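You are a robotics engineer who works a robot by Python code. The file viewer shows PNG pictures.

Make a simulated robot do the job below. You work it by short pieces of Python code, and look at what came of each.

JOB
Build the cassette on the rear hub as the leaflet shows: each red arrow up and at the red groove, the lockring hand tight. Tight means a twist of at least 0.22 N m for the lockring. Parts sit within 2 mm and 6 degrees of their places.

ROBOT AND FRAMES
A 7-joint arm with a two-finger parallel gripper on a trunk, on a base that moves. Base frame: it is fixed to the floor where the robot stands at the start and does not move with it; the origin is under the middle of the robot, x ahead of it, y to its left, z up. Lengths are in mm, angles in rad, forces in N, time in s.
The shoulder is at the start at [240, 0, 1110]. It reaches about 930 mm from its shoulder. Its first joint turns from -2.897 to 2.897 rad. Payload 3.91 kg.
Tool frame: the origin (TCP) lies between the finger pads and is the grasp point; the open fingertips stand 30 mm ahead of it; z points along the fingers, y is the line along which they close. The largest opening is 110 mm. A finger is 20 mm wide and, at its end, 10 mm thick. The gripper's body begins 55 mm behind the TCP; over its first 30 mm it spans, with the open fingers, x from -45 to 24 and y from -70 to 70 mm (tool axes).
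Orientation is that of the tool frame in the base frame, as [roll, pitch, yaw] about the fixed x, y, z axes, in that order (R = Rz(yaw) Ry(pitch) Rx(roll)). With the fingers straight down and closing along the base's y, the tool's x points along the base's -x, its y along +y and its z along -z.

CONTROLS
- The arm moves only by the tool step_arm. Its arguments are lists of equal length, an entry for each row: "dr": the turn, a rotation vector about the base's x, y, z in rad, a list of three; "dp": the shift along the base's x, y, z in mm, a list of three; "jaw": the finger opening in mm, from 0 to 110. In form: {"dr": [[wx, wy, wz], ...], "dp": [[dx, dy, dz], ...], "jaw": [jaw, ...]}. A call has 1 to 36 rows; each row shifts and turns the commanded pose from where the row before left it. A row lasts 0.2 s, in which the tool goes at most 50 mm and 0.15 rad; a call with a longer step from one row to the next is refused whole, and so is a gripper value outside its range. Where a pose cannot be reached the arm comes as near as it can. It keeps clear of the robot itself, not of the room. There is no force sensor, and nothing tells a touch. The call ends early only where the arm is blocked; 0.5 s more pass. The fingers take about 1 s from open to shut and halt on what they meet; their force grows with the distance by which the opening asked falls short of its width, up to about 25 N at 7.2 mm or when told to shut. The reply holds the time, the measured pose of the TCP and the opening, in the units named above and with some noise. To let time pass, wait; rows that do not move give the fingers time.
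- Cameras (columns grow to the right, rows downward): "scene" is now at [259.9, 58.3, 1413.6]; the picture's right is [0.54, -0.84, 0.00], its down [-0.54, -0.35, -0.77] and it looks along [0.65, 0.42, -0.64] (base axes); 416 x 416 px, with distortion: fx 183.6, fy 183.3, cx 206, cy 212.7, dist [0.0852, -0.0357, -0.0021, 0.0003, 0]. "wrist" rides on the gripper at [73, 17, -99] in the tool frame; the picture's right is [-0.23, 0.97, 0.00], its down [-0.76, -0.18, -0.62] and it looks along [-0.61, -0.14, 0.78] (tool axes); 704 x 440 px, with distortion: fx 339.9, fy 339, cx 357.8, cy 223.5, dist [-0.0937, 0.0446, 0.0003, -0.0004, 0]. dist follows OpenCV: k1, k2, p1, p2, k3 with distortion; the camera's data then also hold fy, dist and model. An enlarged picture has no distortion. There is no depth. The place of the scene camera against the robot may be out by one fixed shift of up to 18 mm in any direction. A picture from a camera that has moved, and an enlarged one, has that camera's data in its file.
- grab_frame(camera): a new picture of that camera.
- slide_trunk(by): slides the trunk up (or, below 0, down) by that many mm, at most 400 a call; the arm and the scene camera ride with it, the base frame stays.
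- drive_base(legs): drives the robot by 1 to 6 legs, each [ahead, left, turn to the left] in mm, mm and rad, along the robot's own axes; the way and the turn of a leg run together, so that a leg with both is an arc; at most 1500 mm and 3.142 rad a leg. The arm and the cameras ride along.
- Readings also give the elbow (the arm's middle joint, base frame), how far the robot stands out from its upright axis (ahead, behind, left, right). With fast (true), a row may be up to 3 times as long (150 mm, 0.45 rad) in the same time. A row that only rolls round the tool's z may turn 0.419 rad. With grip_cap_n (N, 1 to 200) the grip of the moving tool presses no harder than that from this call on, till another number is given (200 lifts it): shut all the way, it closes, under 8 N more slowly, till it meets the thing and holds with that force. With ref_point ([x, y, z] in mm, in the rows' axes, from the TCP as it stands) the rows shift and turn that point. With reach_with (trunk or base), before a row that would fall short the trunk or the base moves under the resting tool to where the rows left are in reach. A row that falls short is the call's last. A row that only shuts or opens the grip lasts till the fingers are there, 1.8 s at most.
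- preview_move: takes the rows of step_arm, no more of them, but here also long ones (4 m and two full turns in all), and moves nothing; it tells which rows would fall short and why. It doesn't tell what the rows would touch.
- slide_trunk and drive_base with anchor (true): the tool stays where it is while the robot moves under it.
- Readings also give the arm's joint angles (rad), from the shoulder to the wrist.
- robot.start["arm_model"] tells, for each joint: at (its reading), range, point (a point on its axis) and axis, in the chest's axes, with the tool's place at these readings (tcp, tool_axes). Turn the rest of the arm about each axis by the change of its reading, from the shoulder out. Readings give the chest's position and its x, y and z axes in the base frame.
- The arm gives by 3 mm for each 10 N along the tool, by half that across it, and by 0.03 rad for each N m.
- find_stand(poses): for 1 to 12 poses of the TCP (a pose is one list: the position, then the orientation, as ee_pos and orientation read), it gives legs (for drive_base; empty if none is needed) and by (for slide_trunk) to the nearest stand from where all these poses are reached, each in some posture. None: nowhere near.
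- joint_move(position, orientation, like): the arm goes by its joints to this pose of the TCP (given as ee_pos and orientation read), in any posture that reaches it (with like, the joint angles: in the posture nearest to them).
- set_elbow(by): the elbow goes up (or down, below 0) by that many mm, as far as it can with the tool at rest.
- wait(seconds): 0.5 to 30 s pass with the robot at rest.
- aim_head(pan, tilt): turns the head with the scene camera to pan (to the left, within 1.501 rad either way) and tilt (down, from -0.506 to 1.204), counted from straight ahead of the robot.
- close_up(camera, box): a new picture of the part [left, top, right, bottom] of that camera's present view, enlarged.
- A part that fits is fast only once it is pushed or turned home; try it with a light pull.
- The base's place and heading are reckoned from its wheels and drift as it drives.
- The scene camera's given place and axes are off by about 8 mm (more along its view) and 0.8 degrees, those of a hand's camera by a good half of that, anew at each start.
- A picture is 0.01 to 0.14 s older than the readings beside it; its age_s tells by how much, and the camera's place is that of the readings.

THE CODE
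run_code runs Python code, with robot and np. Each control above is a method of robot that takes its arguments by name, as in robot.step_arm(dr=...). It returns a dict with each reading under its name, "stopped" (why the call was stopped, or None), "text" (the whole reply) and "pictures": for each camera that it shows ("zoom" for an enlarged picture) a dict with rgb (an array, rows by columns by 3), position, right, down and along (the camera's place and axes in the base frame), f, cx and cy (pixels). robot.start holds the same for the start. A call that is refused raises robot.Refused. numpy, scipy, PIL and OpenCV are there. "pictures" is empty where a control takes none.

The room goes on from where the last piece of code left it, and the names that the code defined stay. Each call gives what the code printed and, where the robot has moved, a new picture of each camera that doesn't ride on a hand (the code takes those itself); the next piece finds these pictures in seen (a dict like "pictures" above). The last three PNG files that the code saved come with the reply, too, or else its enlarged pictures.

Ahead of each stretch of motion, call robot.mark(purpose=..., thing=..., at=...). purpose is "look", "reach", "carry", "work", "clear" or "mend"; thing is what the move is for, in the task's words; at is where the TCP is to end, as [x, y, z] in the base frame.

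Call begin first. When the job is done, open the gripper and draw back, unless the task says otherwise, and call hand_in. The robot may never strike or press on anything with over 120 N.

Request:
begin()

```text
The code runs in /workdir/runs/start0.
t: 0.0
ee_pos: [300.0, 379.8, 1236.8]
orientation: [-3.141, -0.001, -3.139]
opening: 109.9
joint angles: [-0.358, 2.037, -1.007, 1.782, -0.949, 1.951, -0.742]
elbow: [520.7, 138.0, 1292.0]
trunk travel left (down, up): [-625.0, 57.0]
robot x, y, heading: [-1.3, 0.4, -0.004]
stands out: [596.0, 340.0, 449.0, 340.0]
chest position: [139.6, -0.2, 1109.7]
chest axes: [[1.0, 0.0, 0.0], [0.0, 1.0, 0.0], [0.0, 0.0, 1.0]]
head pan, tilt: [0.574, 0.693]
at 0 s; pictures: scene
```

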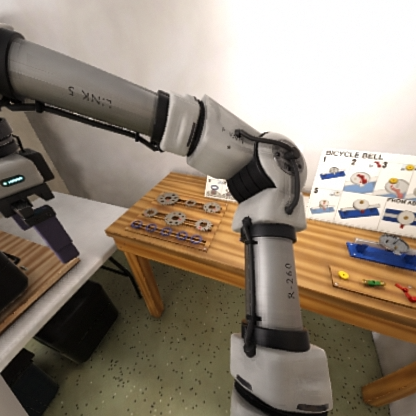

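```python
import numpy as np, cv2
from PIL import Image
print({k:v for k,v in robot.start.items() if k not in('pictures','text')})
p=robot.start['pictures']
for k in p: print(k,{a:b for a,b in p[k].items() if a!='rgb'})
r=robot.grab_frame(camera='wrist')
for k in r['pictures']: print(k,{a:b for a,b in r['pictures'][k].items() if a!='rgb'})
Image.fromarray(r['pictures']['wrist']['rgb']).save('w.png')
r=robot.close_up(camera='scene',box=[110,160,250,300])
Image.fromarray(r['pictures']['zoom']['rgb']).save('z.png')
r=robot.close_up(camera='scene',box=[276,140,416,310])
Image.fromarray(r['pictures']['zoom']['rgb']).save('z2.png')
print({a:b for a,b in r['pictures']['zoom'].items() if a!='rgb'},r['pictures']['zoom']['rgb'].shape)
```

```text
{'stopped': None, 't': 0.0, 'ee_pos': [300.0, 379.8, 1236.8], 'orientation': [-3.141, -0.001, -3.139], 'opening': 109.9, 'joint angles': [-0.358, 2.037, -1.007, 1.782, -0.949, 1.951, -0.742], 'elbow': [520.7, 138.0, 1292.0], 'trunk travel left (down, up)': [-625.0, 57.0], 'robot x, y, heading': [-1.3, 0.4, -0.004], 'stands out': [596.0, 340.0, 449.0, 340.0], 'chest position': [139.6, -0.2, 1109.7], 'chest axes': [[1.0, 0.0, 0.0], [0.0, 1.0, 0.0], [0.0, 0.0, 1.0]], 'head pan, tilt': [0.574, 0.693], 'arm_model': {'at': [-0.35832, 2.03697, -1.00705, 1.78181, -0.94911, 1.95093, -0.74229], 'range': [[-2.86234, 2.86234], [-1.15192, 2.16421], [-2.56563, 2.56563], [0.03491, 2.56563], [-2.86234, 2.86234], [-2.00713, 2.00713], [-3.00197, 3.00197]], 'point': [[100.0, 0.0, 100.0], [100.0, 0.0, 0.0], [190.3, 33.8, 48.5], [382.8, 137.7, 178.7], [328.9, 225.9, 240.6], [161.2, 379.1, 331.8], [161.0, 379.2, 261.8]], 'axis': [[0.0, 0.0, -1.0], [0.3507, -0.9365, 0.0], [0.8366, 0.3133, 0.4495], [-0.1684, -0.6336, 0.7551], [-0.685, 0.6261, 0.3726], [-0.6743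, -0.7385, 0.0012], [-0.0021, 0.0003, -1.0]], 'slides': [False, False, False, False, False, False, False], 'tcp': [160.7, 379.2, 126.8], 'tool_axes': [[-1.0, -0.0023, 0.0021], [-0.0023, 1.0, 0.0003], [-0.0021, 0.0003, -1.0]]}}
scene {'position': array([ 259.9,   58.3, 1413.6]), 'right': array([ 0.5439, -0.8392,  0.    ]), 'down': array([-0.536 , -0.3474, -0.7695]), 'along': array([ 0.6457,  0.4185, -0.6387]), 'f': 183.6, 'cx': 206.0, 'cy': 212.7, 'fy': 183.3, 'dist': array([ 0.0852, -0.0357, -0.0021,  0.0003,  0.    ]), 'model': 'radial', 'age_s': 0.023}
wrist {'position': array([ 227.6,  396.3, 1336.5]), 'right': array([2.260e-01, 9.742e-01, 4.000e-04]), 'down': array([ 0.7628, -0.1772,  0.6219]), 'along': array([ 0.6059, -0.1402, -0.7831]), 'f': 339.9, 'cx': 357.8, 'cy': 223.5, 'fy': 339.0, 'dist': array([-0.0937,  0.0446,  0.0003, -0.0004,  0.    ]), 'model': 'radial', 'age_s': 0.044}
wrist {'position': array([ 227.6,  396.3, 1336.5]), 'right': array([2.260e-01, 9.742e-01, 4.000e-04]), 'down': array([ 0.7628, -0.1772,  0.6219]), 'along': array([ 0.6059, -0.1402, -0.7831]), 'f': 339.9, 'cx': 357.8, 'cy': 223.5, 'fy': 339.0, 'dist': array([-0.0937,  0.0446,  0.0003, -0.0004,  0.    ]), 'model': 'radial', 'age_s': 0.044}
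{'position': array([ 259.9,   58.3, 1413.6]), 'right': array([ 0.5439, -0.8392,  0.    ]), 'down': array([-0.536 , -0.3474, -0.7695]), 'along': array([ 0.6457,  0.4185, -0.6387]), 'f': 459.9, 'cx': -128.4, 'cy': 177.8, 'age_s': 0.023} (416, 416, 3)
at 0 s; pictures: w.png, z.png, z2.png
```

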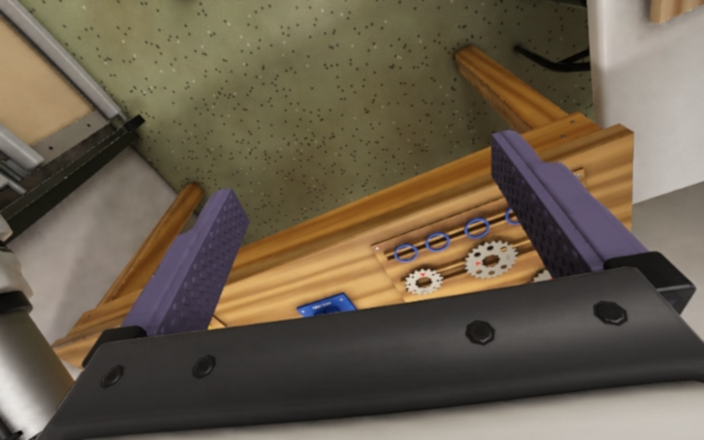

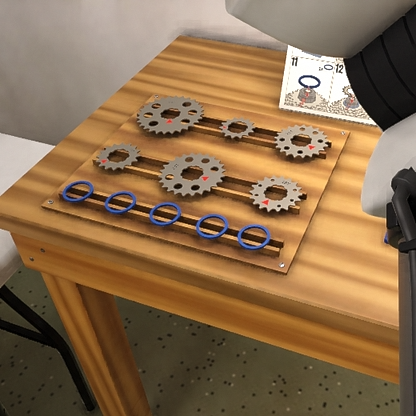

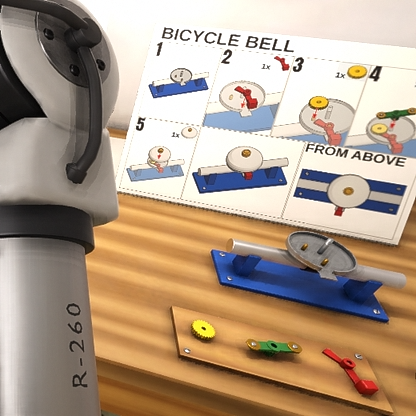

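```python
from scipy.spatial.transform import Rotation as Rot
np.set_printoptions(precision=3,suppress=True,linewidth=160)
def ray(c,u,v):
    if 'dist' in c and c.get('dist') is not None:
        K=np.array([[c['f'],0,c['cx']],[0,c.get('fy',c['f']),c['cy']],[0,0,1.]])
        q=cv2.undistortPointsIter(np.array([[[u,v]]],float),K,np.array(c['dist'],float),None,None,(3,50,1e-9))[0,0]
    else:
        q=[(u-c['cx'])/c['f'],(v-c['cy'])/c.get('fy',c['f'])]
    d=q[0]*np.array(c['right'])+q[1]*np.array(c['down'])+np.array(c['along'])
    return np.array(c['position'],float),d/np.linalg.norm(d)
def onz(c,u,v,z):
    o,d=ray(c,u,v); return o+d*(z-o[2])/d[2]
def proj(c,P):
    P=np.atleast_2d(P).astype(float)-np.array(c['position'])
    X=P@np.array([c['right'],c['down'],c['along']]).T
    x=X[:,0]/X[:,2];y=X[:,1]/X[:,2]
    if c.get('dist') is not None:
        k1,k2,p1,p2,k3=c['dist'];r2=x*x+y*y;s=1+k1*r2+k2*r2*r2+k3*r2**3
        x,y=x*s+2*p1*x*y+p2*(r2+2*x*x),y*s+p1*(r2+2*y*y)+2*p2*x*y
    return np.c_[c['f']*x+c['cx'],c.get('fy',c['f'])*y+c['cy']]
def tri(rays):
    A=np.zeros((3,3));b=np.zeros(3)
    for o,d in rays:
        M=np.eye(3)-np.outer(d,d);A+=M;b+=M@o
    P=np.linalg.solve(A,b)
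    return P,[round(float(np.linalg.norm(np.cross(P-o,d))),1) for o,d in rays]
def zoom(cam,box,name=None,scale=1):
    z=robot.close_up(camera=cam,box=[int(b) for b in box])['pictures']['zoom']
    if name:
        im=Image.fromarray(z['rgb'])
        if scale!=1: im=im.resize((int(im.width*scale),int(im.height*scale)),Image.BICUBIC)
        im.save(name)
    return z
def grab(cam,name=None):
    z=robot.grab_frame(camera=cam)['pictures'][cam]
    if name: Image.fromarray(z['rgb']).save(name)
    return z
zs=zoom('scene',[110,160,250,300])
w0=grab('wrist')
for a,b in [((254,236),(405,252)),((212,226),(438,241.5)),((165,213),(477,228)),((276,192),(424,281)),((193,173),(491,259)),((283,266),(377,247))]:
    print(tri([ray(zs,*a),ray(w0,*b)]))
zw=zoom('wrist',[280,190,540,350],'z.png')
zoom('scene',[180,150,250,220],'z2.png',2)
```

```text
(array([683.575, 379.98 , 845.236]), [11.9, 11.9])
(array([671.029, 444.828, 842.154]), [14.0, 14.0])
(array([653.73 , 519.06 , 842.419]), [14.1, 14.1])
(array([778.888, 407.059, 841.83 ]), [13.1, 13.1])
(array([748.818, 547.714, 837.122]), [14.3, 14.3])
(array([675.873, 326.397, 824.832]), [12.5, 12.5])
at 0 s; pictures: z.png, z2.png
```

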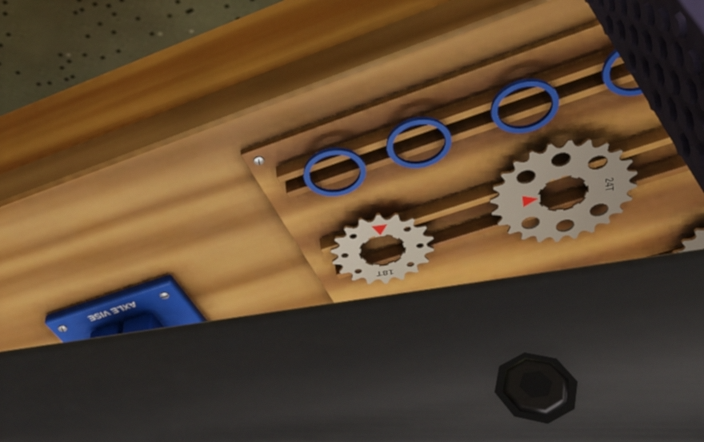

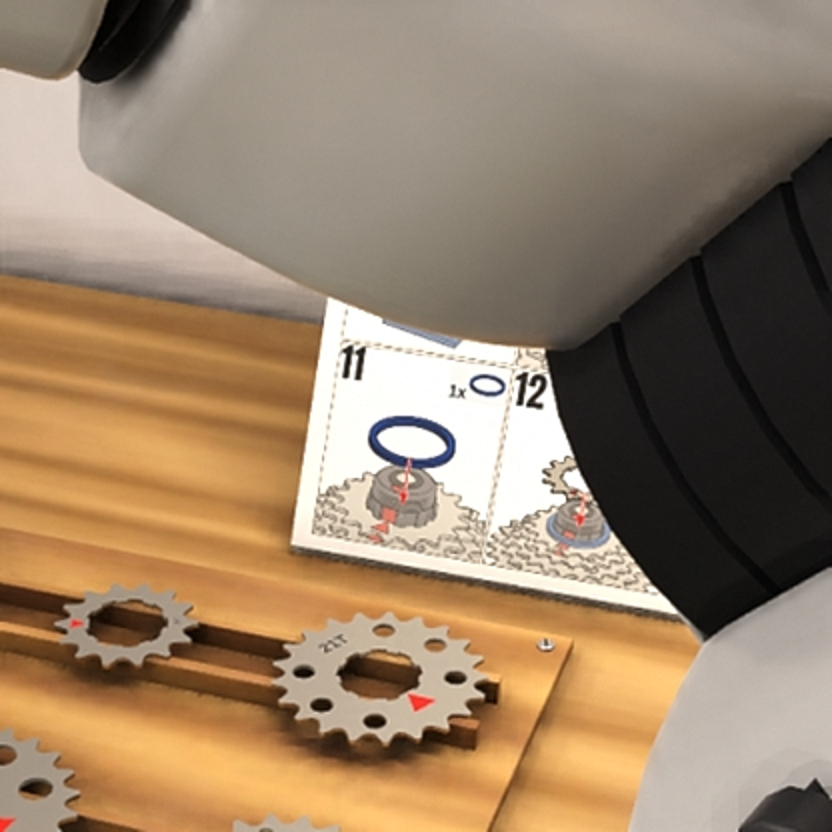

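```python
s0=grab('scene')
Image.fromarray(s0['rgb']).resize((1248,1248),Image.BICUBIC).save('s.png')
for n,p in dict(fl=(106,232),bl=(172,171),fe=(240,275),fe2=(415,320),leaf=(204.5,196)).items(): print(n,onz(s0,*p,818))
for n,p in dict(corner=(633,131),e=(600,127),e2=(240,262),vise=(327,305),e3=(55,350)).items(): print(n,onz(w0,*p,818))
for n,p in dict(a=(170,115),b=(236,128),c=(301,141),d=(118,155),e=(193,173),f=(276,192),r1=(77,191),r5=(254,236)).items(): print(n,onz(zs,*p,840))
print(onz(w0,590,90,740),onz(w0,596,240,740))
print(onz(s0,125,208,740),onz(s0,0,372,740),onz(s0,0,172,740))
print(onz(s0,157,315,0),onz(w0,466,52,0),onz(w0,193,188,0))
down=[np.pi,0,np.pi+0.21]
print(robot.find_stand(poses=[[790,690,845]+down,[620,650,845]+down,[760,200,900]+down,[870,430,845]+down]))
```

```text
fl [508.585 746.409 818.   ]
bl [1113.536  892.015  818.   ]
fe [634.668 156.337 818.   ]
fe2 [ 779.984 -325.234  818.   ]
leaf [982.593 536.891 818.   ]
corner [540.18  794.959 818.   ]
e [520.76  738.008 818.   ]
e2 [675.059  30.569 818.   ]
vise [858.36  173.565 818.   ]
e3 [ 893.457 -680.373  818.   ]
a [828.054 668.906 840.   ]
b [861.104 546.318 840.   ]
c [891.293 432.356 840.   ]
d [696.936 663.964 840.   ]
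e [729.318 532.151 840.   ]
f [764.086 398.594 840.   ]
r1 [601.938 652.829 840.   ]
r5 [673.428 375.121 840.   ]
[487.694 757.496 740.   ] [869.797 841.339 740.   ]
[719.285 919.442 740.   ] [ 49.628 600.338 740.   ] [ 509.168 2013.291  740.   ]
[542.073 656.097   0.   ] [568.297 724.579   0.   ] [ 876.134 -552.765    0.   ]
{'stopped': None, 'text': 'legs: [[225.0, 225.0, 0.0]]\nby: 0.0', 'legs': [[225.0, 225.0, 0.0]], 'by': 0.0, 'pictures': {}}
at 0 s; pictures: scene, s.png
```

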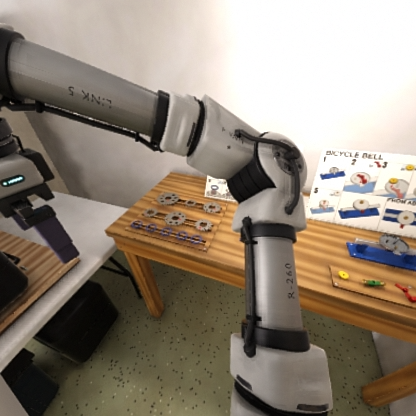

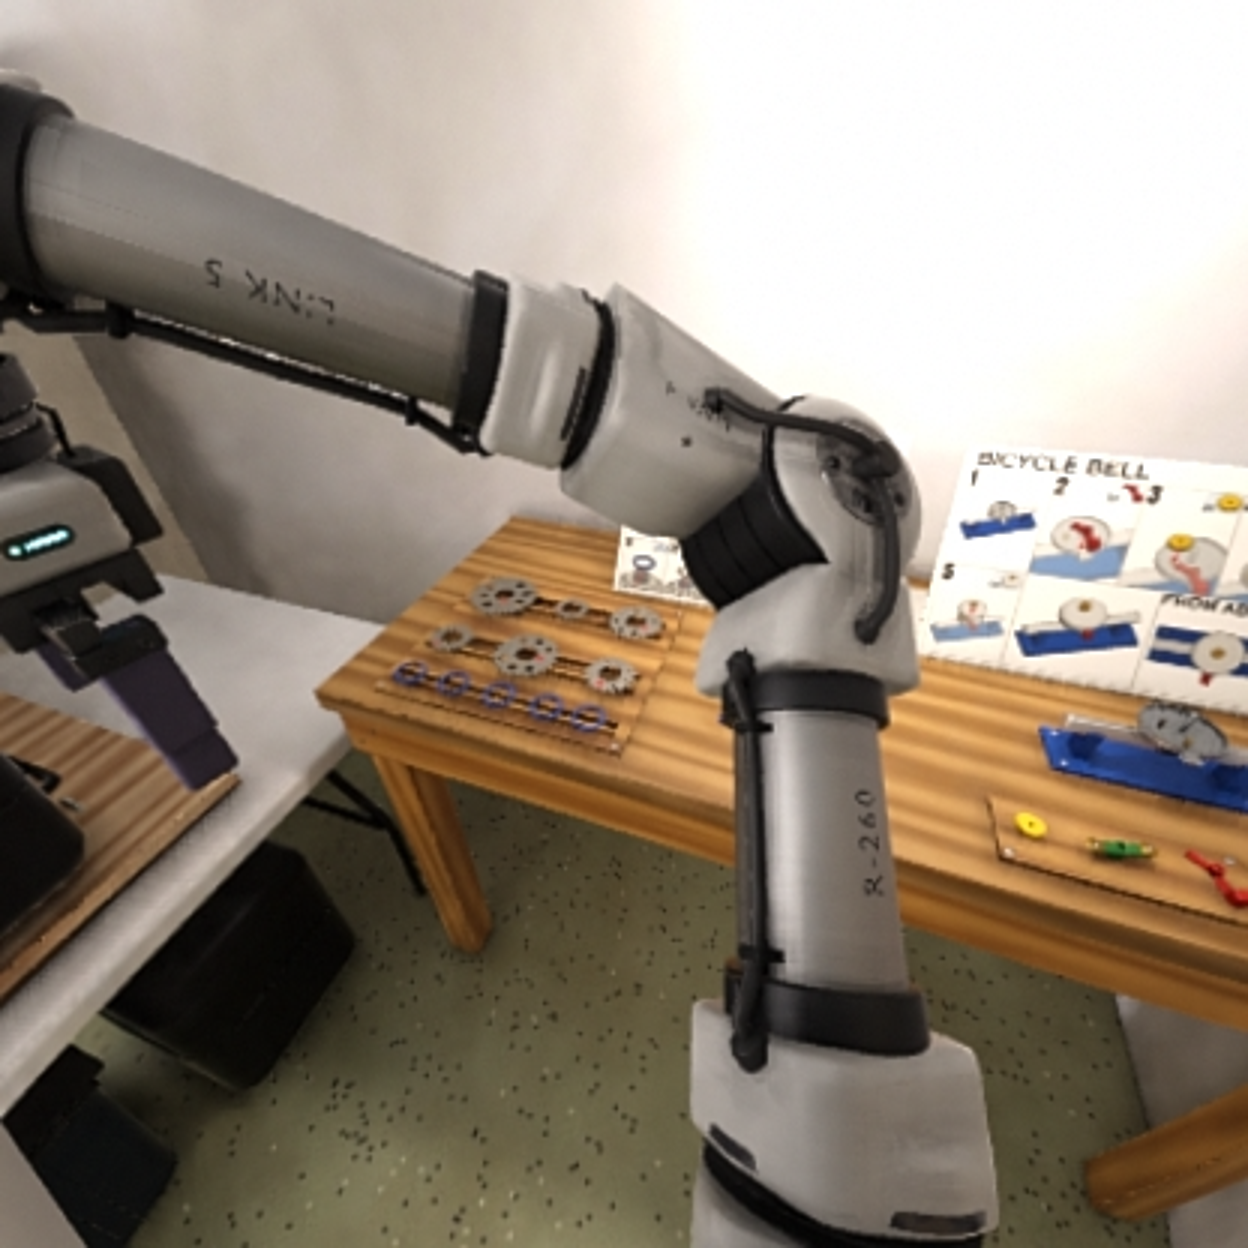

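```python
TH=0.245
A_=np.array([np.cos(TH),np.sin(TH),0]);L_=np.array([-np.sin(TH),np.cos(TH),0])
def al(P): return np.array([P@A_,P@L_,P[2]])
for p in [(83,363),(118,313),(58,390),(42,415),(140,297),(157,316)]: print(p,al(onz(s0,*p,0)))
for z in (700,740,780): print(z,al(onz(s0,0,372,z)),al(onz(s0,116,252,z)),al(onz(w0,590,90,z)))
```

```text
(83, 363) [317.935 781.16    0.   ]
(118, 313) [611.559 774.924   0.   ]
(58, 390) [178.423 816.123   0.   ]
(42, 415) [ 68.008 811.175   0.   ]
(140, 297) [756.189 694.873  -0.   ]
(157, 316) [679.333 501.584   0.   ]
700 [189.456 604.628 700.   ] [662.459 582.124 700.   ] [679.661 635.849 700.   ]
740 [193.762 570.373 740.   ] [640.252 549.131 740.   ] [656.866 616.582 740.   ]
780 [198.068 536.118 780.   ] [618.044 516.137 780.   ] [634.07  597.315 780.   ]
at 0 s; pictures: none, as the robot has not moved
```

```python
goal=175*A_+140*L_
th=TH+0.004
d=goal[:2]-np.array([-1.3,0.4])
c,s=np.cos(-th/2+0.004),np.sin(-th/2+0.004)
leg=np.array([c*d[0]-s*d[1],s*d[0]+c*d[1]])/(np.sin(th/2)/(th/2))
end=goal+301*A_+380*L_+[0,0,1237]
robot.mark(purpose='reach',thing='sprockets and rear hub',at=[float(x) for x in end])
r=robot.drive_base(legs=[[float(leg[0]),float(leg[1]),float(th)]])
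print(r['text'])
```

```text
t: 2.2
ee_pos: [330.1, 622.4, 1236.9]
orientation: [-3.141, -0.002, -2.882]
opening: 109.9
joint angles: [-0.358, 2.037, -1.007, 1.782, -0.949, 1.951, -0.742]
elbow: [605.8, 447.6, 1287.2]
trunk travel left (down, up): [-625.0, 57.0]
robot x, y, heading: [135.7, 179.1, 0.256]
stands out: [596.0, 340.0, 449.0, 340.0]
chest position: [271.1, 215.7, 1110.3]
chest axes: [[0.9668, 0.2554, -0.0001], [-0.2554, 0.9668, -0.0002], [0.0, 0.0002, 1.0]]
head pan, tilt: [0.574, 0.693]
at 2 s; pictures: scene
```

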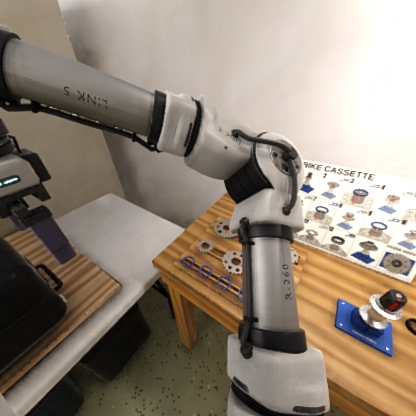

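```python
zoom('scene',[286,155,416,285],'z1.png',2.5)
zoom('scene',[326,275,416,365],'z2.png',2)
zoom('scene',[346,215,416,285],'z3.png',2)
```

```text
at 2 s; pictures: z1.png, z2.png, z3.png
```

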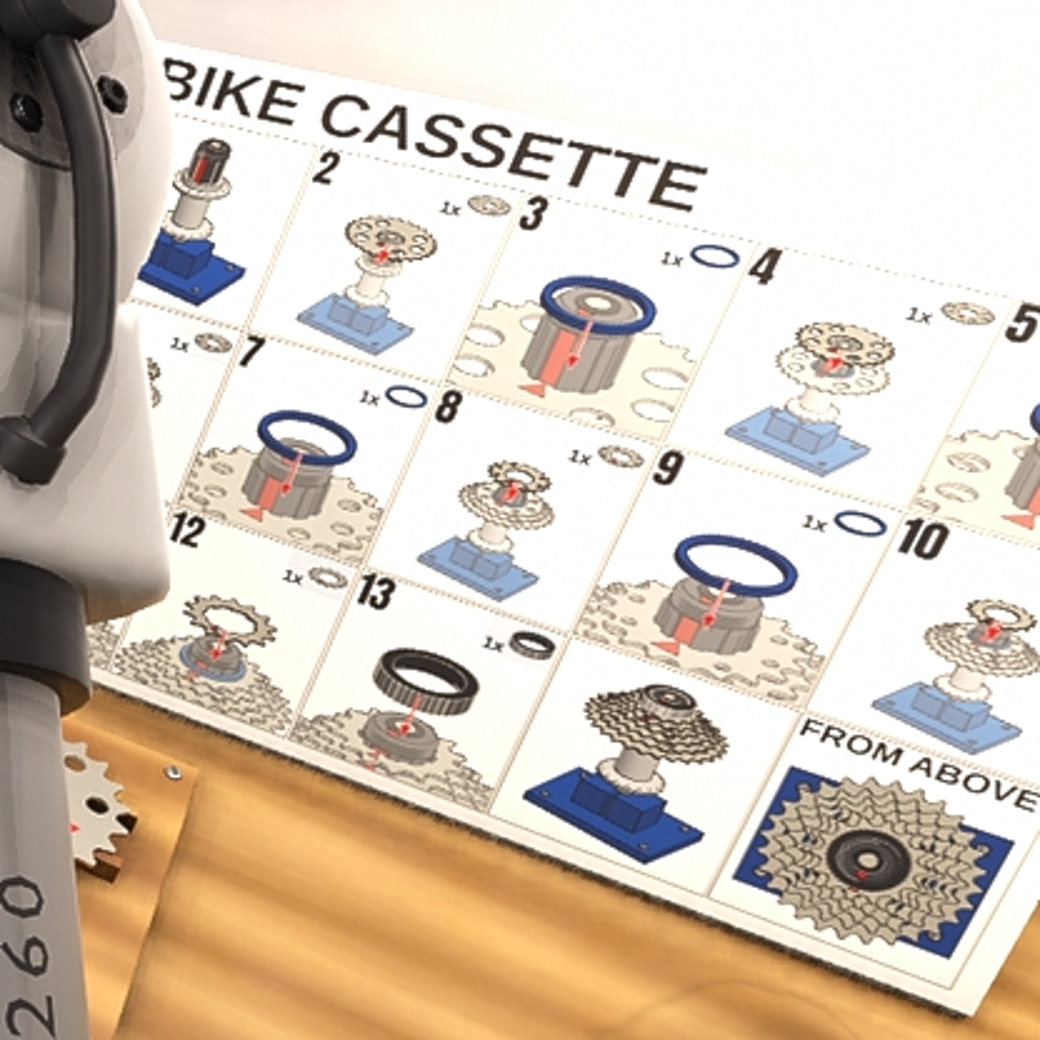

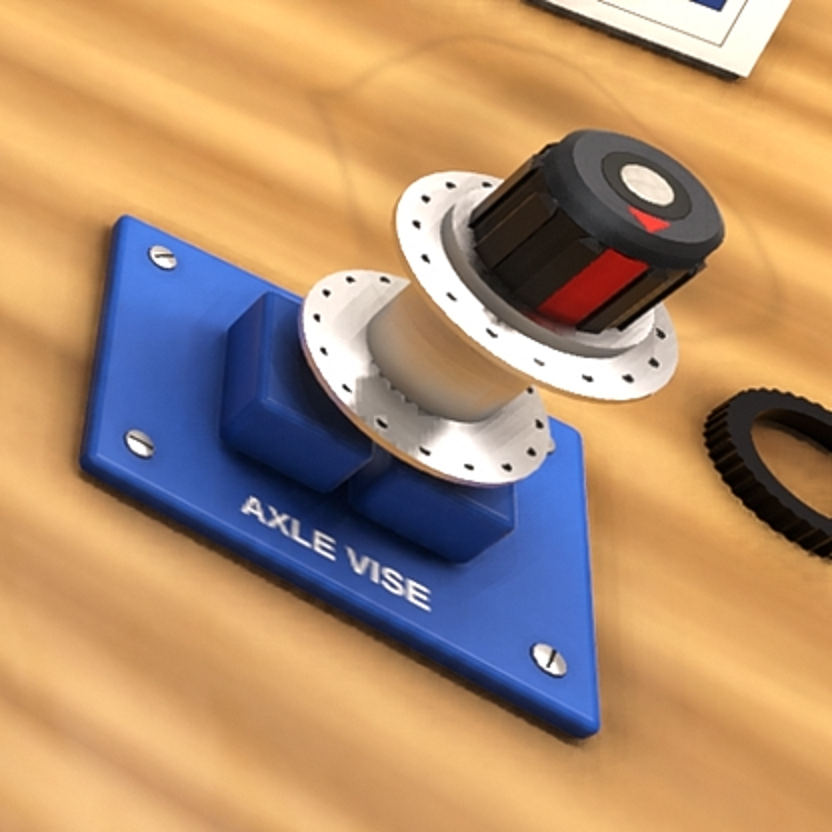

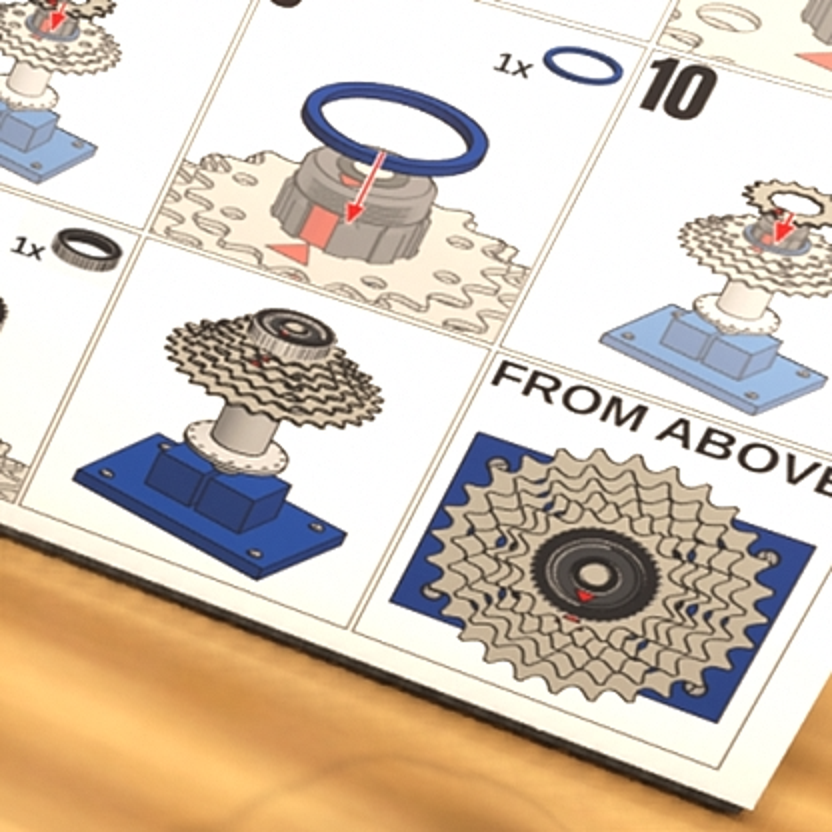

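```python
s1=grab('scene'); zh1=zoom('scene',[326,275,416,365])
robot.mark(purpose='look',thing='rear hub, lockring and leaflet',at=[330.,622.,1237.])
r=robot.aim_head(pan=-0.1,tilt=0.8)
print(r['text'])
s2=grab('scene')
print({a:b for a,b in s2.items() if a!='rgb'})
```

```text
t: 3.6
ee_pos: [330.2, 622.6, 1237.0]
orientation: [-3.141, -0.002, -2.882]
opening: 109.9
joint angles: [-0.358, 2.037, -1.007, 1.782, -0.949, 1.951, -0.742]
elbow: [605.8, 447.6, 1287.2]
trunk travel left (down, up): [-625.0, 57.0]
robot x, y, heading: [135.9, 179.4, 0.256]
stands out: [596.0, 340.0, 449.0, 340.0]
chest position: [271.3, 215.9, 1110.3]
chest axes: [[0.9668, 0.2555, 0.0], [-0.2555, 0.9668, 0.0], [0.0, 0.0, 1.0]]
head pan, tilt: [-0.098, 0.798]
{'position': array([ 399.7,  238.7, 1402.7]), 'right': array([ 0.16 , -0.987,  0.   ]), 'down': array([-0.707, -0.114, -0.698]), 'along': array([ 0.689,  0.112, -0.716]), 'f': 183.6, 'cx': 206.0, 'cy': 212.7, 'fy': 183.3, 'dist': array([ 0.085, -0.036, -0.002,  0.   ,  0.   ]), 'model': 'radial', 'age_s': 0.025}
at 4 s; pictures: scene, 018_zoom.png
```

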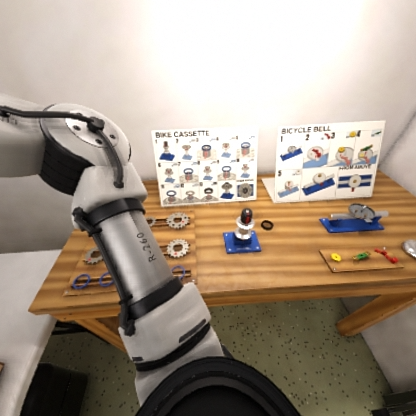

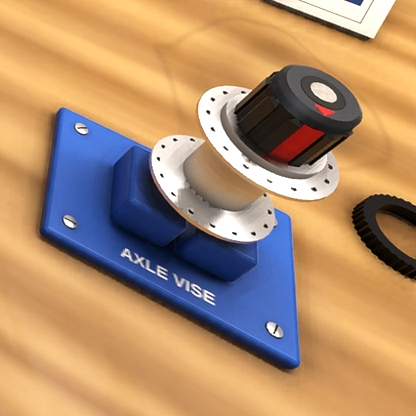

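```python
zoom('scene',[148,122,218,212],'z1.png',2.5)
zoom('scene',[192,122,262,212],'z2.png',2.5)
zh2=zoom('scene',[214,196,284,266],'z3.png',2)
```

```text
at 4 s; pictures: z1.png, z2.png, z3.png
```

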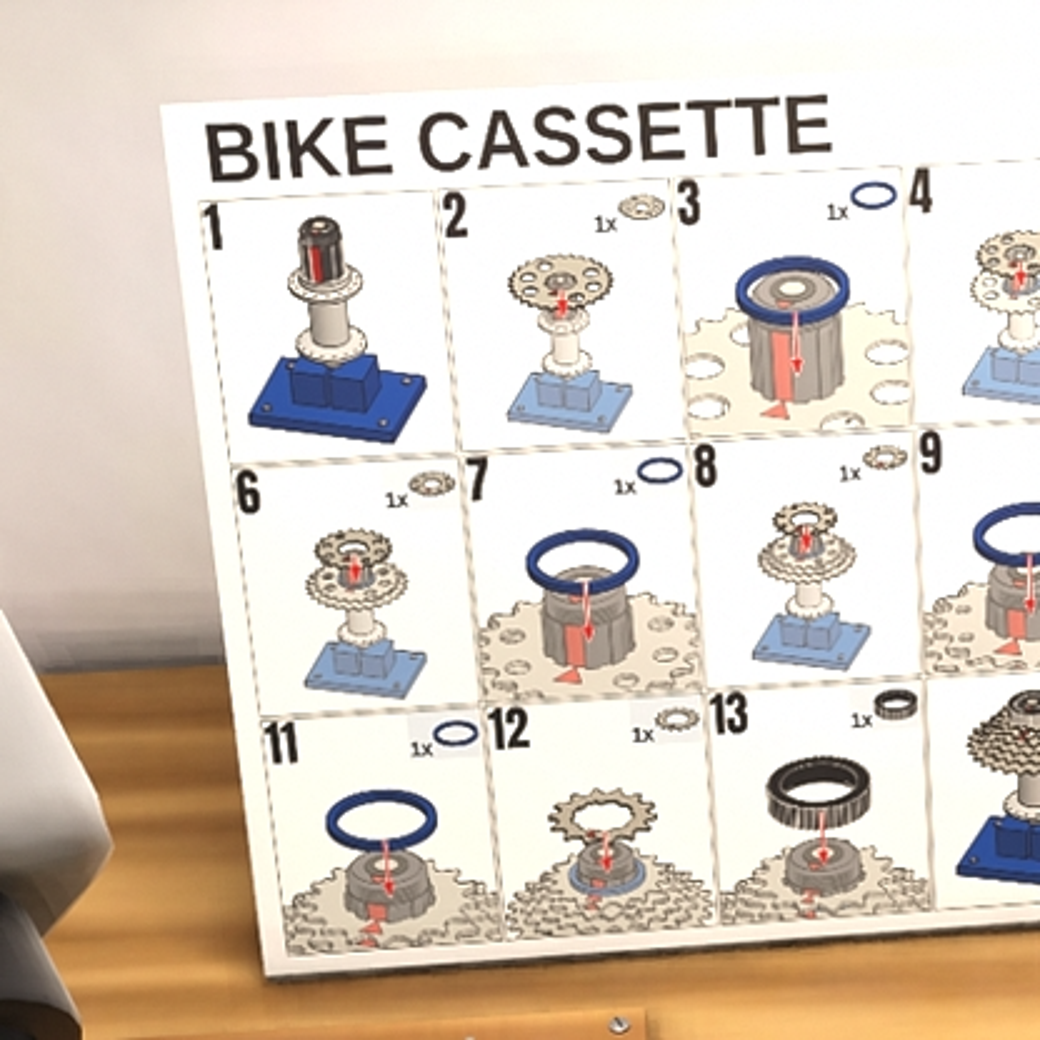

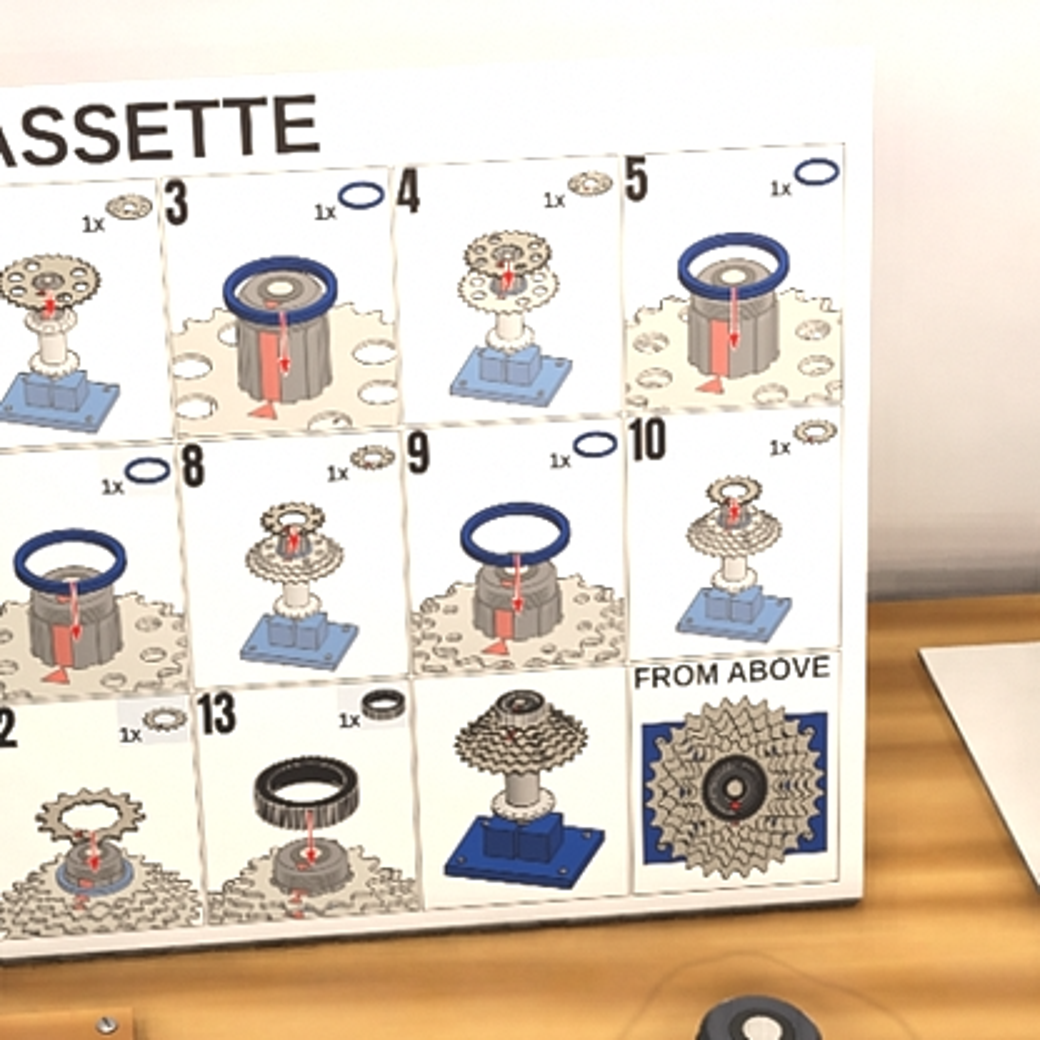

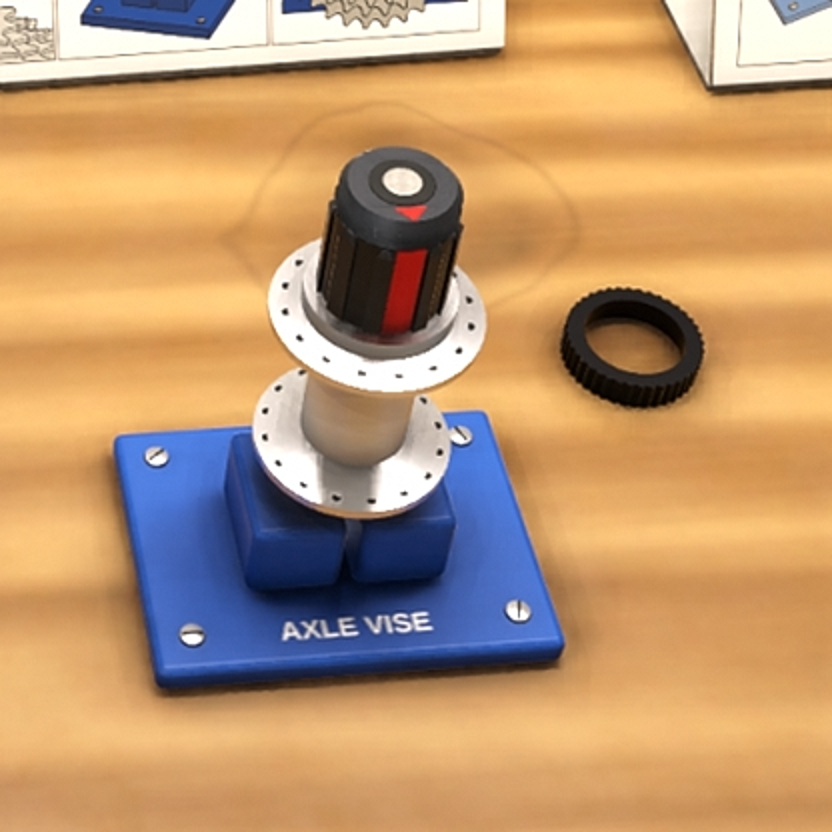

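```python
def zz(c,u,v,s): return ray(c,(u+.5)/s-.5,(v+.5)/s-.5)
pairs=dict(top=((647,183),(402,180)),s_bl=((162,257),(156,456)),s_fl=((139,443),(192,635)),s_fr=((548,660),(517,610)))
for k,(a,b) in pairs.items(): print(k,tri([zz(zh1,*a,2),zz(zh2,*b,2)]))
sc=[onz(zh2,u/2,v/2,828) for u,v in [(156,456),(192,635),(517,610),(461,435)]]
print(np.array(sc),np.mean(sc,0))
c0=np.mean(sc,0)
o,d=zz(zh2,402,180,2); t=(c0-o)[:2]@d[:2]/(d[:2]@d[:2]); print('top',o+t*d)
print('lock',onz(zh2,632/2,337/2,828),onz(zh2,563/2,337/2,828),onz(zh2,703/2,340/2,828))
AM=robot.start['arm_model']
Q0=np.array(AM['at']);QR=np.array(AM['range']);PT=np.array(AM['point']);AX=np.array(AM['axis']);AX/=np.linalg.norm(AX,axis=1)[:,None]
def fk_chest(q):
    R=np.eye(3);t=np.zeros(3);pts=[];axs=[]
    for i in range(7):
        pts.append(R@PT[i]+t);axs.append(R@AX[i])
        Ri=Rot.from_rotvec(AX[i]*(q[i]-Q0[i])).as_matrix()
        t=t+R@(PT[i]-Ri@PT[i]);R=R@Ri
    return R@np.array(AM['tcp'])+t,R@np.array(AM['tool_axes']).T,np.array(pts),np.array(axs)
def fk(q,r):
    C=np.array(r['chest axes']).T;c=np.array(r['chest position'])
    p,R,pts,axs=fk_chest(q)
    return C@p+c,C@R,pts@C.T+c,axs@C.T
last=r
print(fk(last['joint angles'],last)[:3])
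print(fk_chest(np.zeros(7)))
for n,p in dict(a=(170,115),b=(236,128),c=(301,141),d=(118,155),e=(193,173),f=(276,192)).items(): print(n,onz(zs,*p,840))
Image.fromarray(zs['rgb'][80:260,50:350]).resize((1200,720),Image.BICUBIC).save('z1.png')
print(robot.preview_move(dr=[[0,0,0]],dp=[[490,40,-230]],jaw=[110])['text'])
```

```text
top (array([ 774.43 ,  184.334, 1044.278]), [3.9, 3.9])
s_bl (array([784.49 , 232.376, 917.308]), [4.1, 4.1])
s_fl (array([727.206, 218.339, 917.393]), [3.9, 3.9])
s_fr (array([740.863, 136.821, 927.927]), [3.7, 3.7])
[[849.312 229.349 828.   ]
 [782.213 212.778 828.   ]
 [807.377 113.973 828.   ]
 [874.206 130.153 828.   ]] [828.277 171.563 828.   ]
top [828.732 174.606 986.399]
lock [927.084  71.236 828.   ] [923.277  94.769 828.   ] [929.602  47.143 828.   ]
(array([ 329.877,  623.509, 1237.086]), array([[-0.966, -0.257, -0.002],
       [-0.257,  0.966, -0.   ],
       [ 0.002,  0.   , -1.   ]]), array([[ 367.98 ,  241.45 , 1210.3  ],
       [ 367.98 ,  241.45 , 1110.3  ],
       [ 446.663,  297.173, 1158.803],
       [ 606.27 ,  446.753, 1289.011],
       [ 531.628,  518.262, 1350.905],
       [ 330.358,  623.554, 1442.086],
       [ 330.149,  623.595, 1372.086]]))
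(array([  99.848,   -0.07 , -925.009]), array([[-1., -0., -0.],
       [-0.,  1.,  0.],
       [ 0., -0., -1.]]), array([[ 100.   ,    0.   ,  100.   ],
       [ 100.   ,    0.   ,    0.   ],
       [  99.987,   -0.015, -107.93 ],
       [ 135.268,   -0.069, -360.038],
       [  99.993,   -0.001, -475.241],
       [  99.982,   -0.053, -720.008],
       [  99.881,   -0.03 , -790.009]]), array([[ 0.,  0., -1.],
       [-0., -1.,  0.],
       [ 0.,  0., -1.],
       [ 0., -1., -0.],
       [-0.,  0., -1.],
       [ 0., -1.,  0.],
       [-0.,  0., -1.]]))
a [828.054 668.906 840.   ]
b [861.104 546.318 840.   ]
c [891.293 432.356 840.   ]
d [696.936 663.964 840.   ]
e [729.318 532.151 840.   ]
f [764.086 398.594 840.   ]
every row is in reach
at 4 s; pictures: scene, z1.png
```

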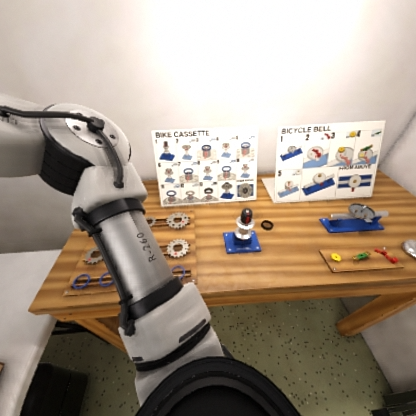

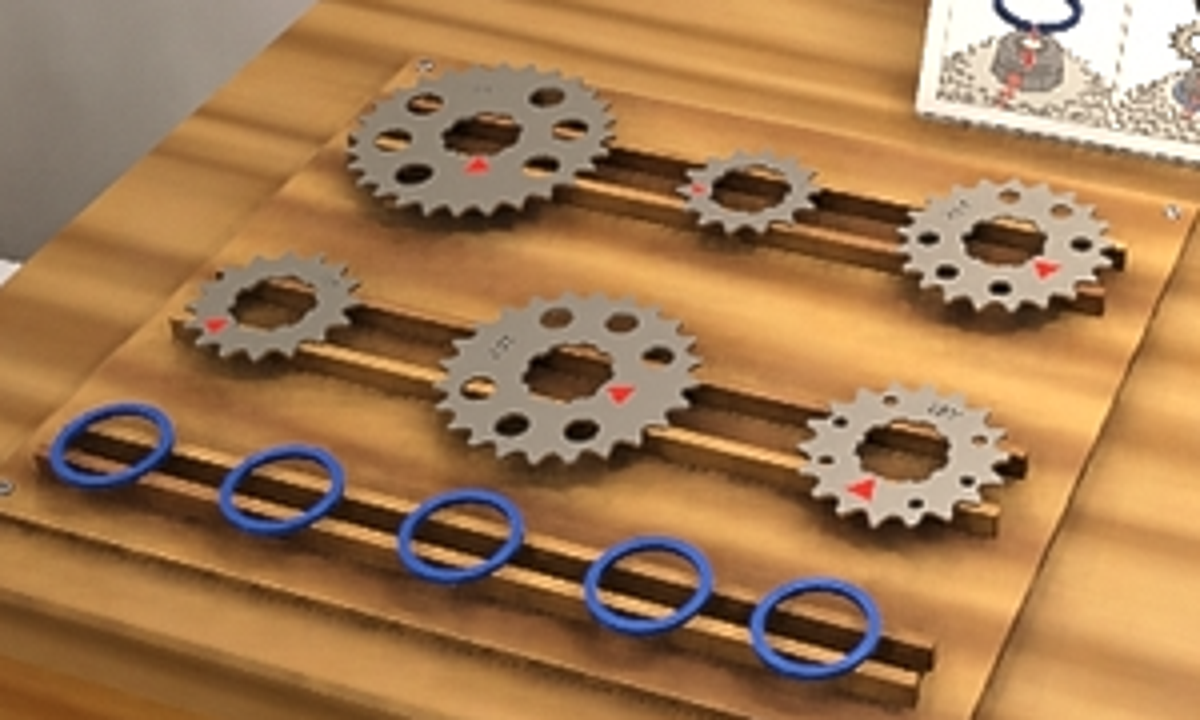

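```python
def topview(c,center,z,half,res=0.25,axes=None):
    n=int(2*half/res); g=(np.arange(n)-(n-1)/2)*res
    U,V=np.meshgrid(g,g)
    a,l=(A_,L_) if axes is None else axes
    P=np.array([center[0],center[1],z])+(-V[...,None])*a+(-U[...,None])*l
    uv=proj(c,P.reshape(-1,3)).reshape(n,n,2).astype(np.float32)
    return cv2.remap(c['rgb'],uv[...,0],uv[...,1],cv2.INTER_CUBIC)
t=topview(zs,(760,530),840,220,0.4)
for k in range(0,1100,125):
    cv2.line(t,(k,0),(k,15),(0,0,0),1);cv2.line(t,(0,k),(15,k),(0,0,0),1)
Image.fromarray(t).save('z1.png')
```

```text
at 4 s; pictures: z1.png
```

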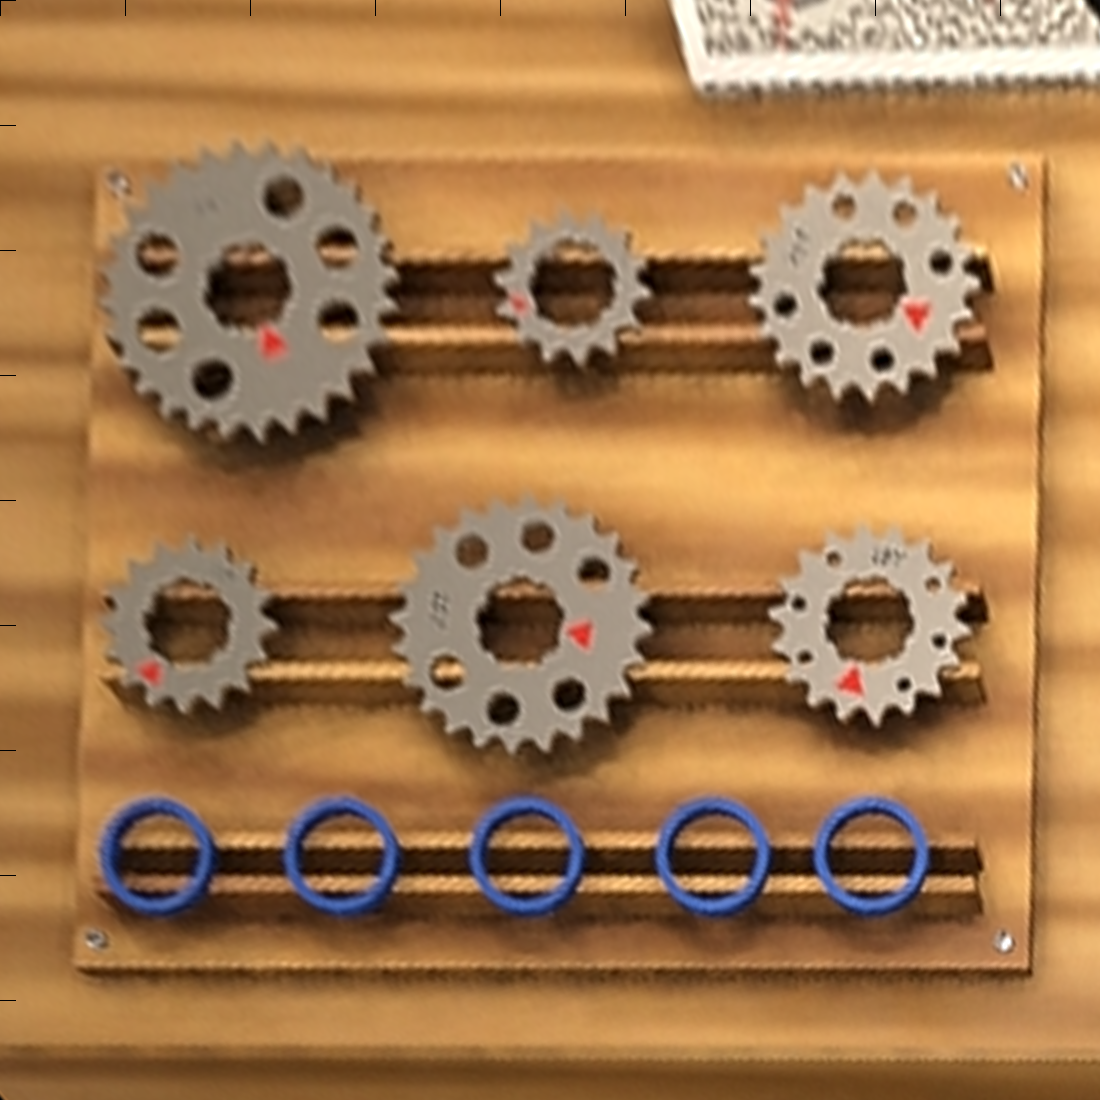

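```python
w1=grab('wrist','w.png')
print({a:b for a,b in w1.items() if a!='rgb'})
```

```text
{'position': array([ 256. ,  620.8, 1336.4]), 'right': array([-0.031,  1.   ,  0.   ]), 'down': array([0.783, 0.024, 0.621]), 'along': array([ 0.621,  0.02 , -0.784]), 'f': 339.9, 'cx': 357.8, 'cy': 223.5, 'fy': 339.0, 'dist': array([-0.094,  0.045,  0.   , -0.   ,  0.   ]), 'model': 'radial', 'age_s': 0.046}
at 4 s; pictures: w.png
```

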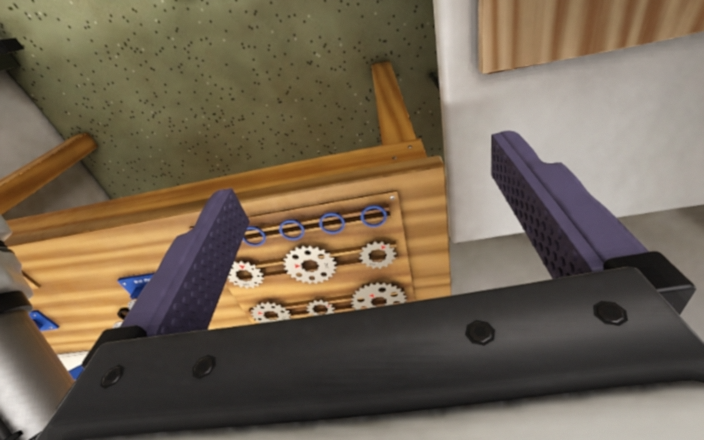

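```python
zw1=zoom('wrist',[220,185,430,325],'z1.png',1.5)
for a,b in [((438,241.5),(254,235.5)),((477,228),(291,229.5)),((424,281),(245,273)),((491,259),(310,264.5)),((633,131),(441,157))]:
    print(tri([ray(w0,*a),ray(w1,*b)]))
for z in (850,):
    t=np.hstack([topview(zw,(760,530),z,220,0.6),topview(zw1,(760,530),z,220,0.6)])
Image.fromarray(t).save('z2.png')
```

```text
(array([656.344, 446.471, 875.384]), [1.4, 1.4])
(array([636.34 , 515.918, 879.851]), [1.3, 1.3])
(array([759.928, 410.517, 872.176]), [2.0, 2.0])
(array([726.845, 543.456, 874.593]), [0.9, 0.9])
(array([501.265, 755.628, 867.886]), [7.8, 7.8])
at 4 s; pictures: z1.png, z2.png
```

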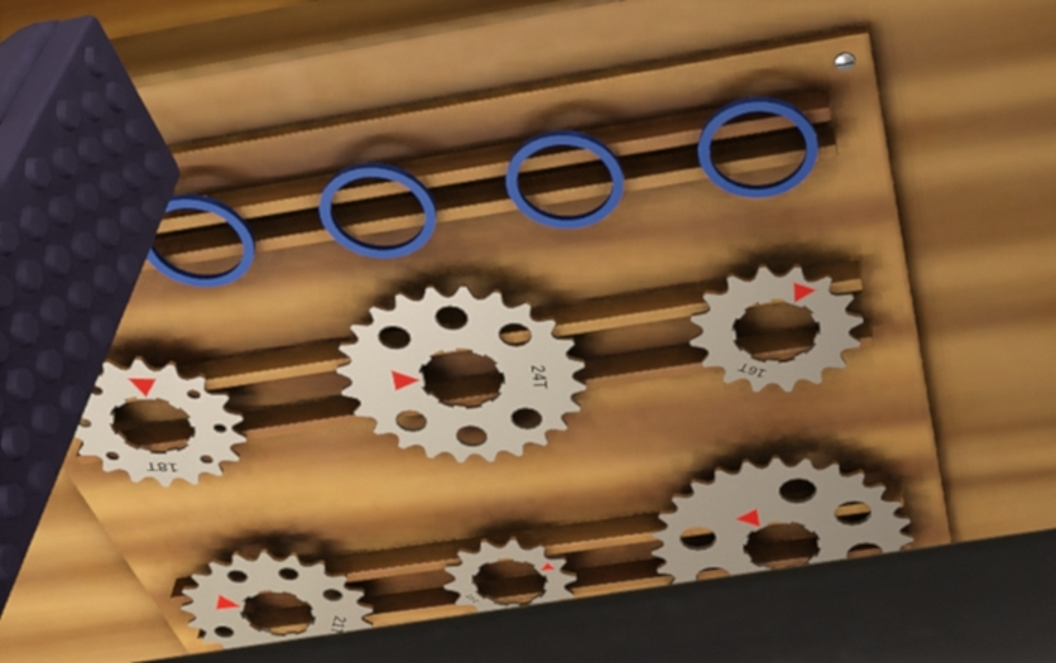

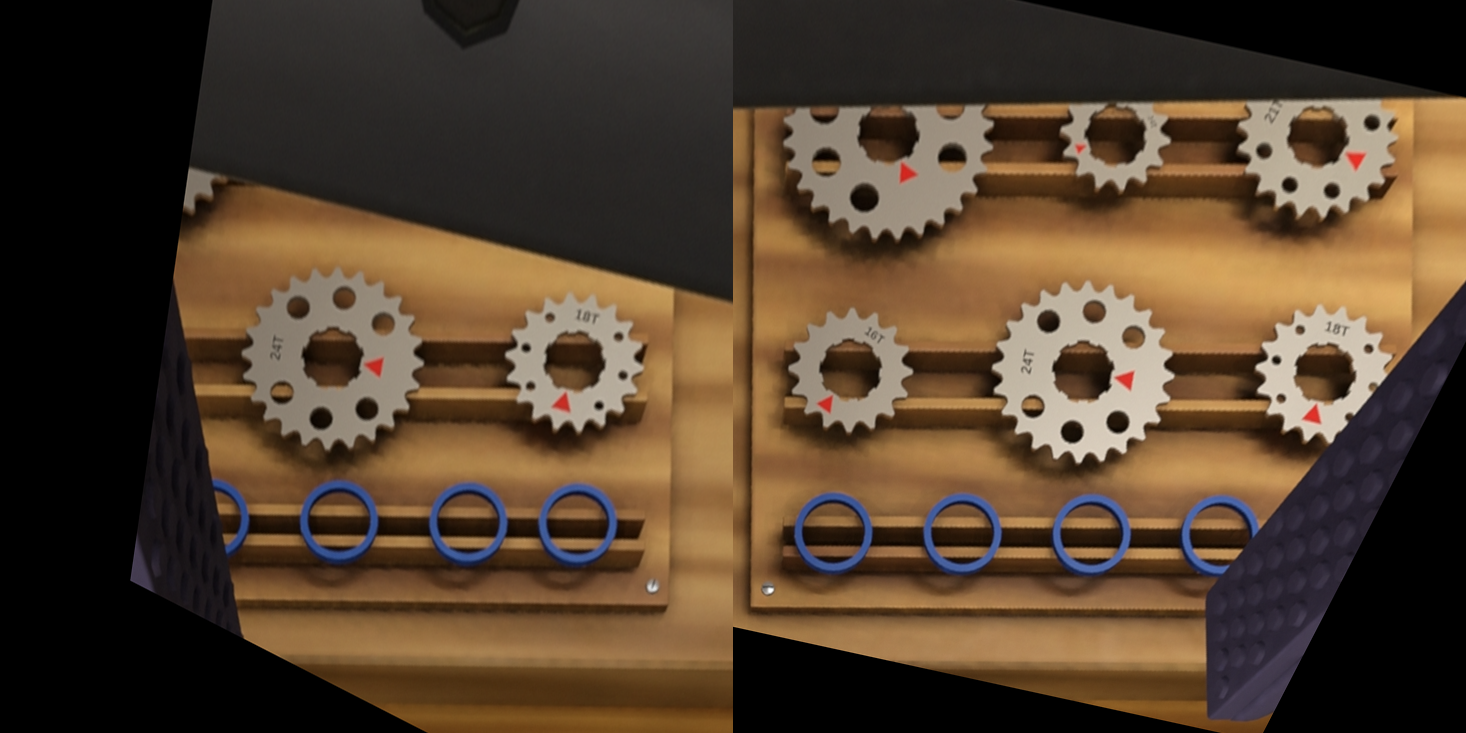

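```python
def Rof(r): return Rot.from_euler('xyz',r['orientation']).as_matrix()
r=robot.grab_frame(camera='wrist'); print(r.keys()); print(r['text'])
w=r['pictures']['wrist']
Rt=Rof(last);pt=np.array(last['ee_pos'])
Rc=np.array([w['right'],w['down'],w['along']]).T
print(Rt.T@(w['position']-pt)); print(Rt.T@Rc)
def draw(c,pts,name,s=1,col=(0,255,0),lines=None):
    im=cv2.resize(c['rgb'],None,fx=s,fy=s,interpolation=cv2.INTER_CUBIC)
    uv=(proj(c,pts)+.5)*s-.5
    for u,v in uv:
        if abs(u)<1e4 and abs(v)<1e4: cv2.circle(im,(int(round(u*16)),int(round(v*16))),24,col,-1,cv2.LINE_AA,4)
    if name: Image.fromarray(im).save(name)
    return im
fp=np.array([[x,s*y,z] for s in(-1,1) for x in(-10,10) for y,z in[(55,30),(65,30),(55,0),(55,-30)]])
zl=zoom('wrist',[110,170,300,350]);zr=zoom('wrist',[470,115,660,295])
for c,n in((zl,'z1.png'),(zr,'z2.png')):
    c2=dict(c);c2['rgb']=(255*(c['rgb']/255.)**0.6).astype(np.uint8)
    draw(c2,fp@Rt.T+pt,n,2)
```

```text
dict_keys(['stopped', 'text', 'taken', 'pictures'])
taken
[ 72.375  17.248 -99.266]
[[-0.226 -0.762 -0.607]
 [ 0.974 -0.178 -0.14 ]
 [-0.001 -0.623  0.783]]
at 4 s; pictures: z1.png, z2.png
```

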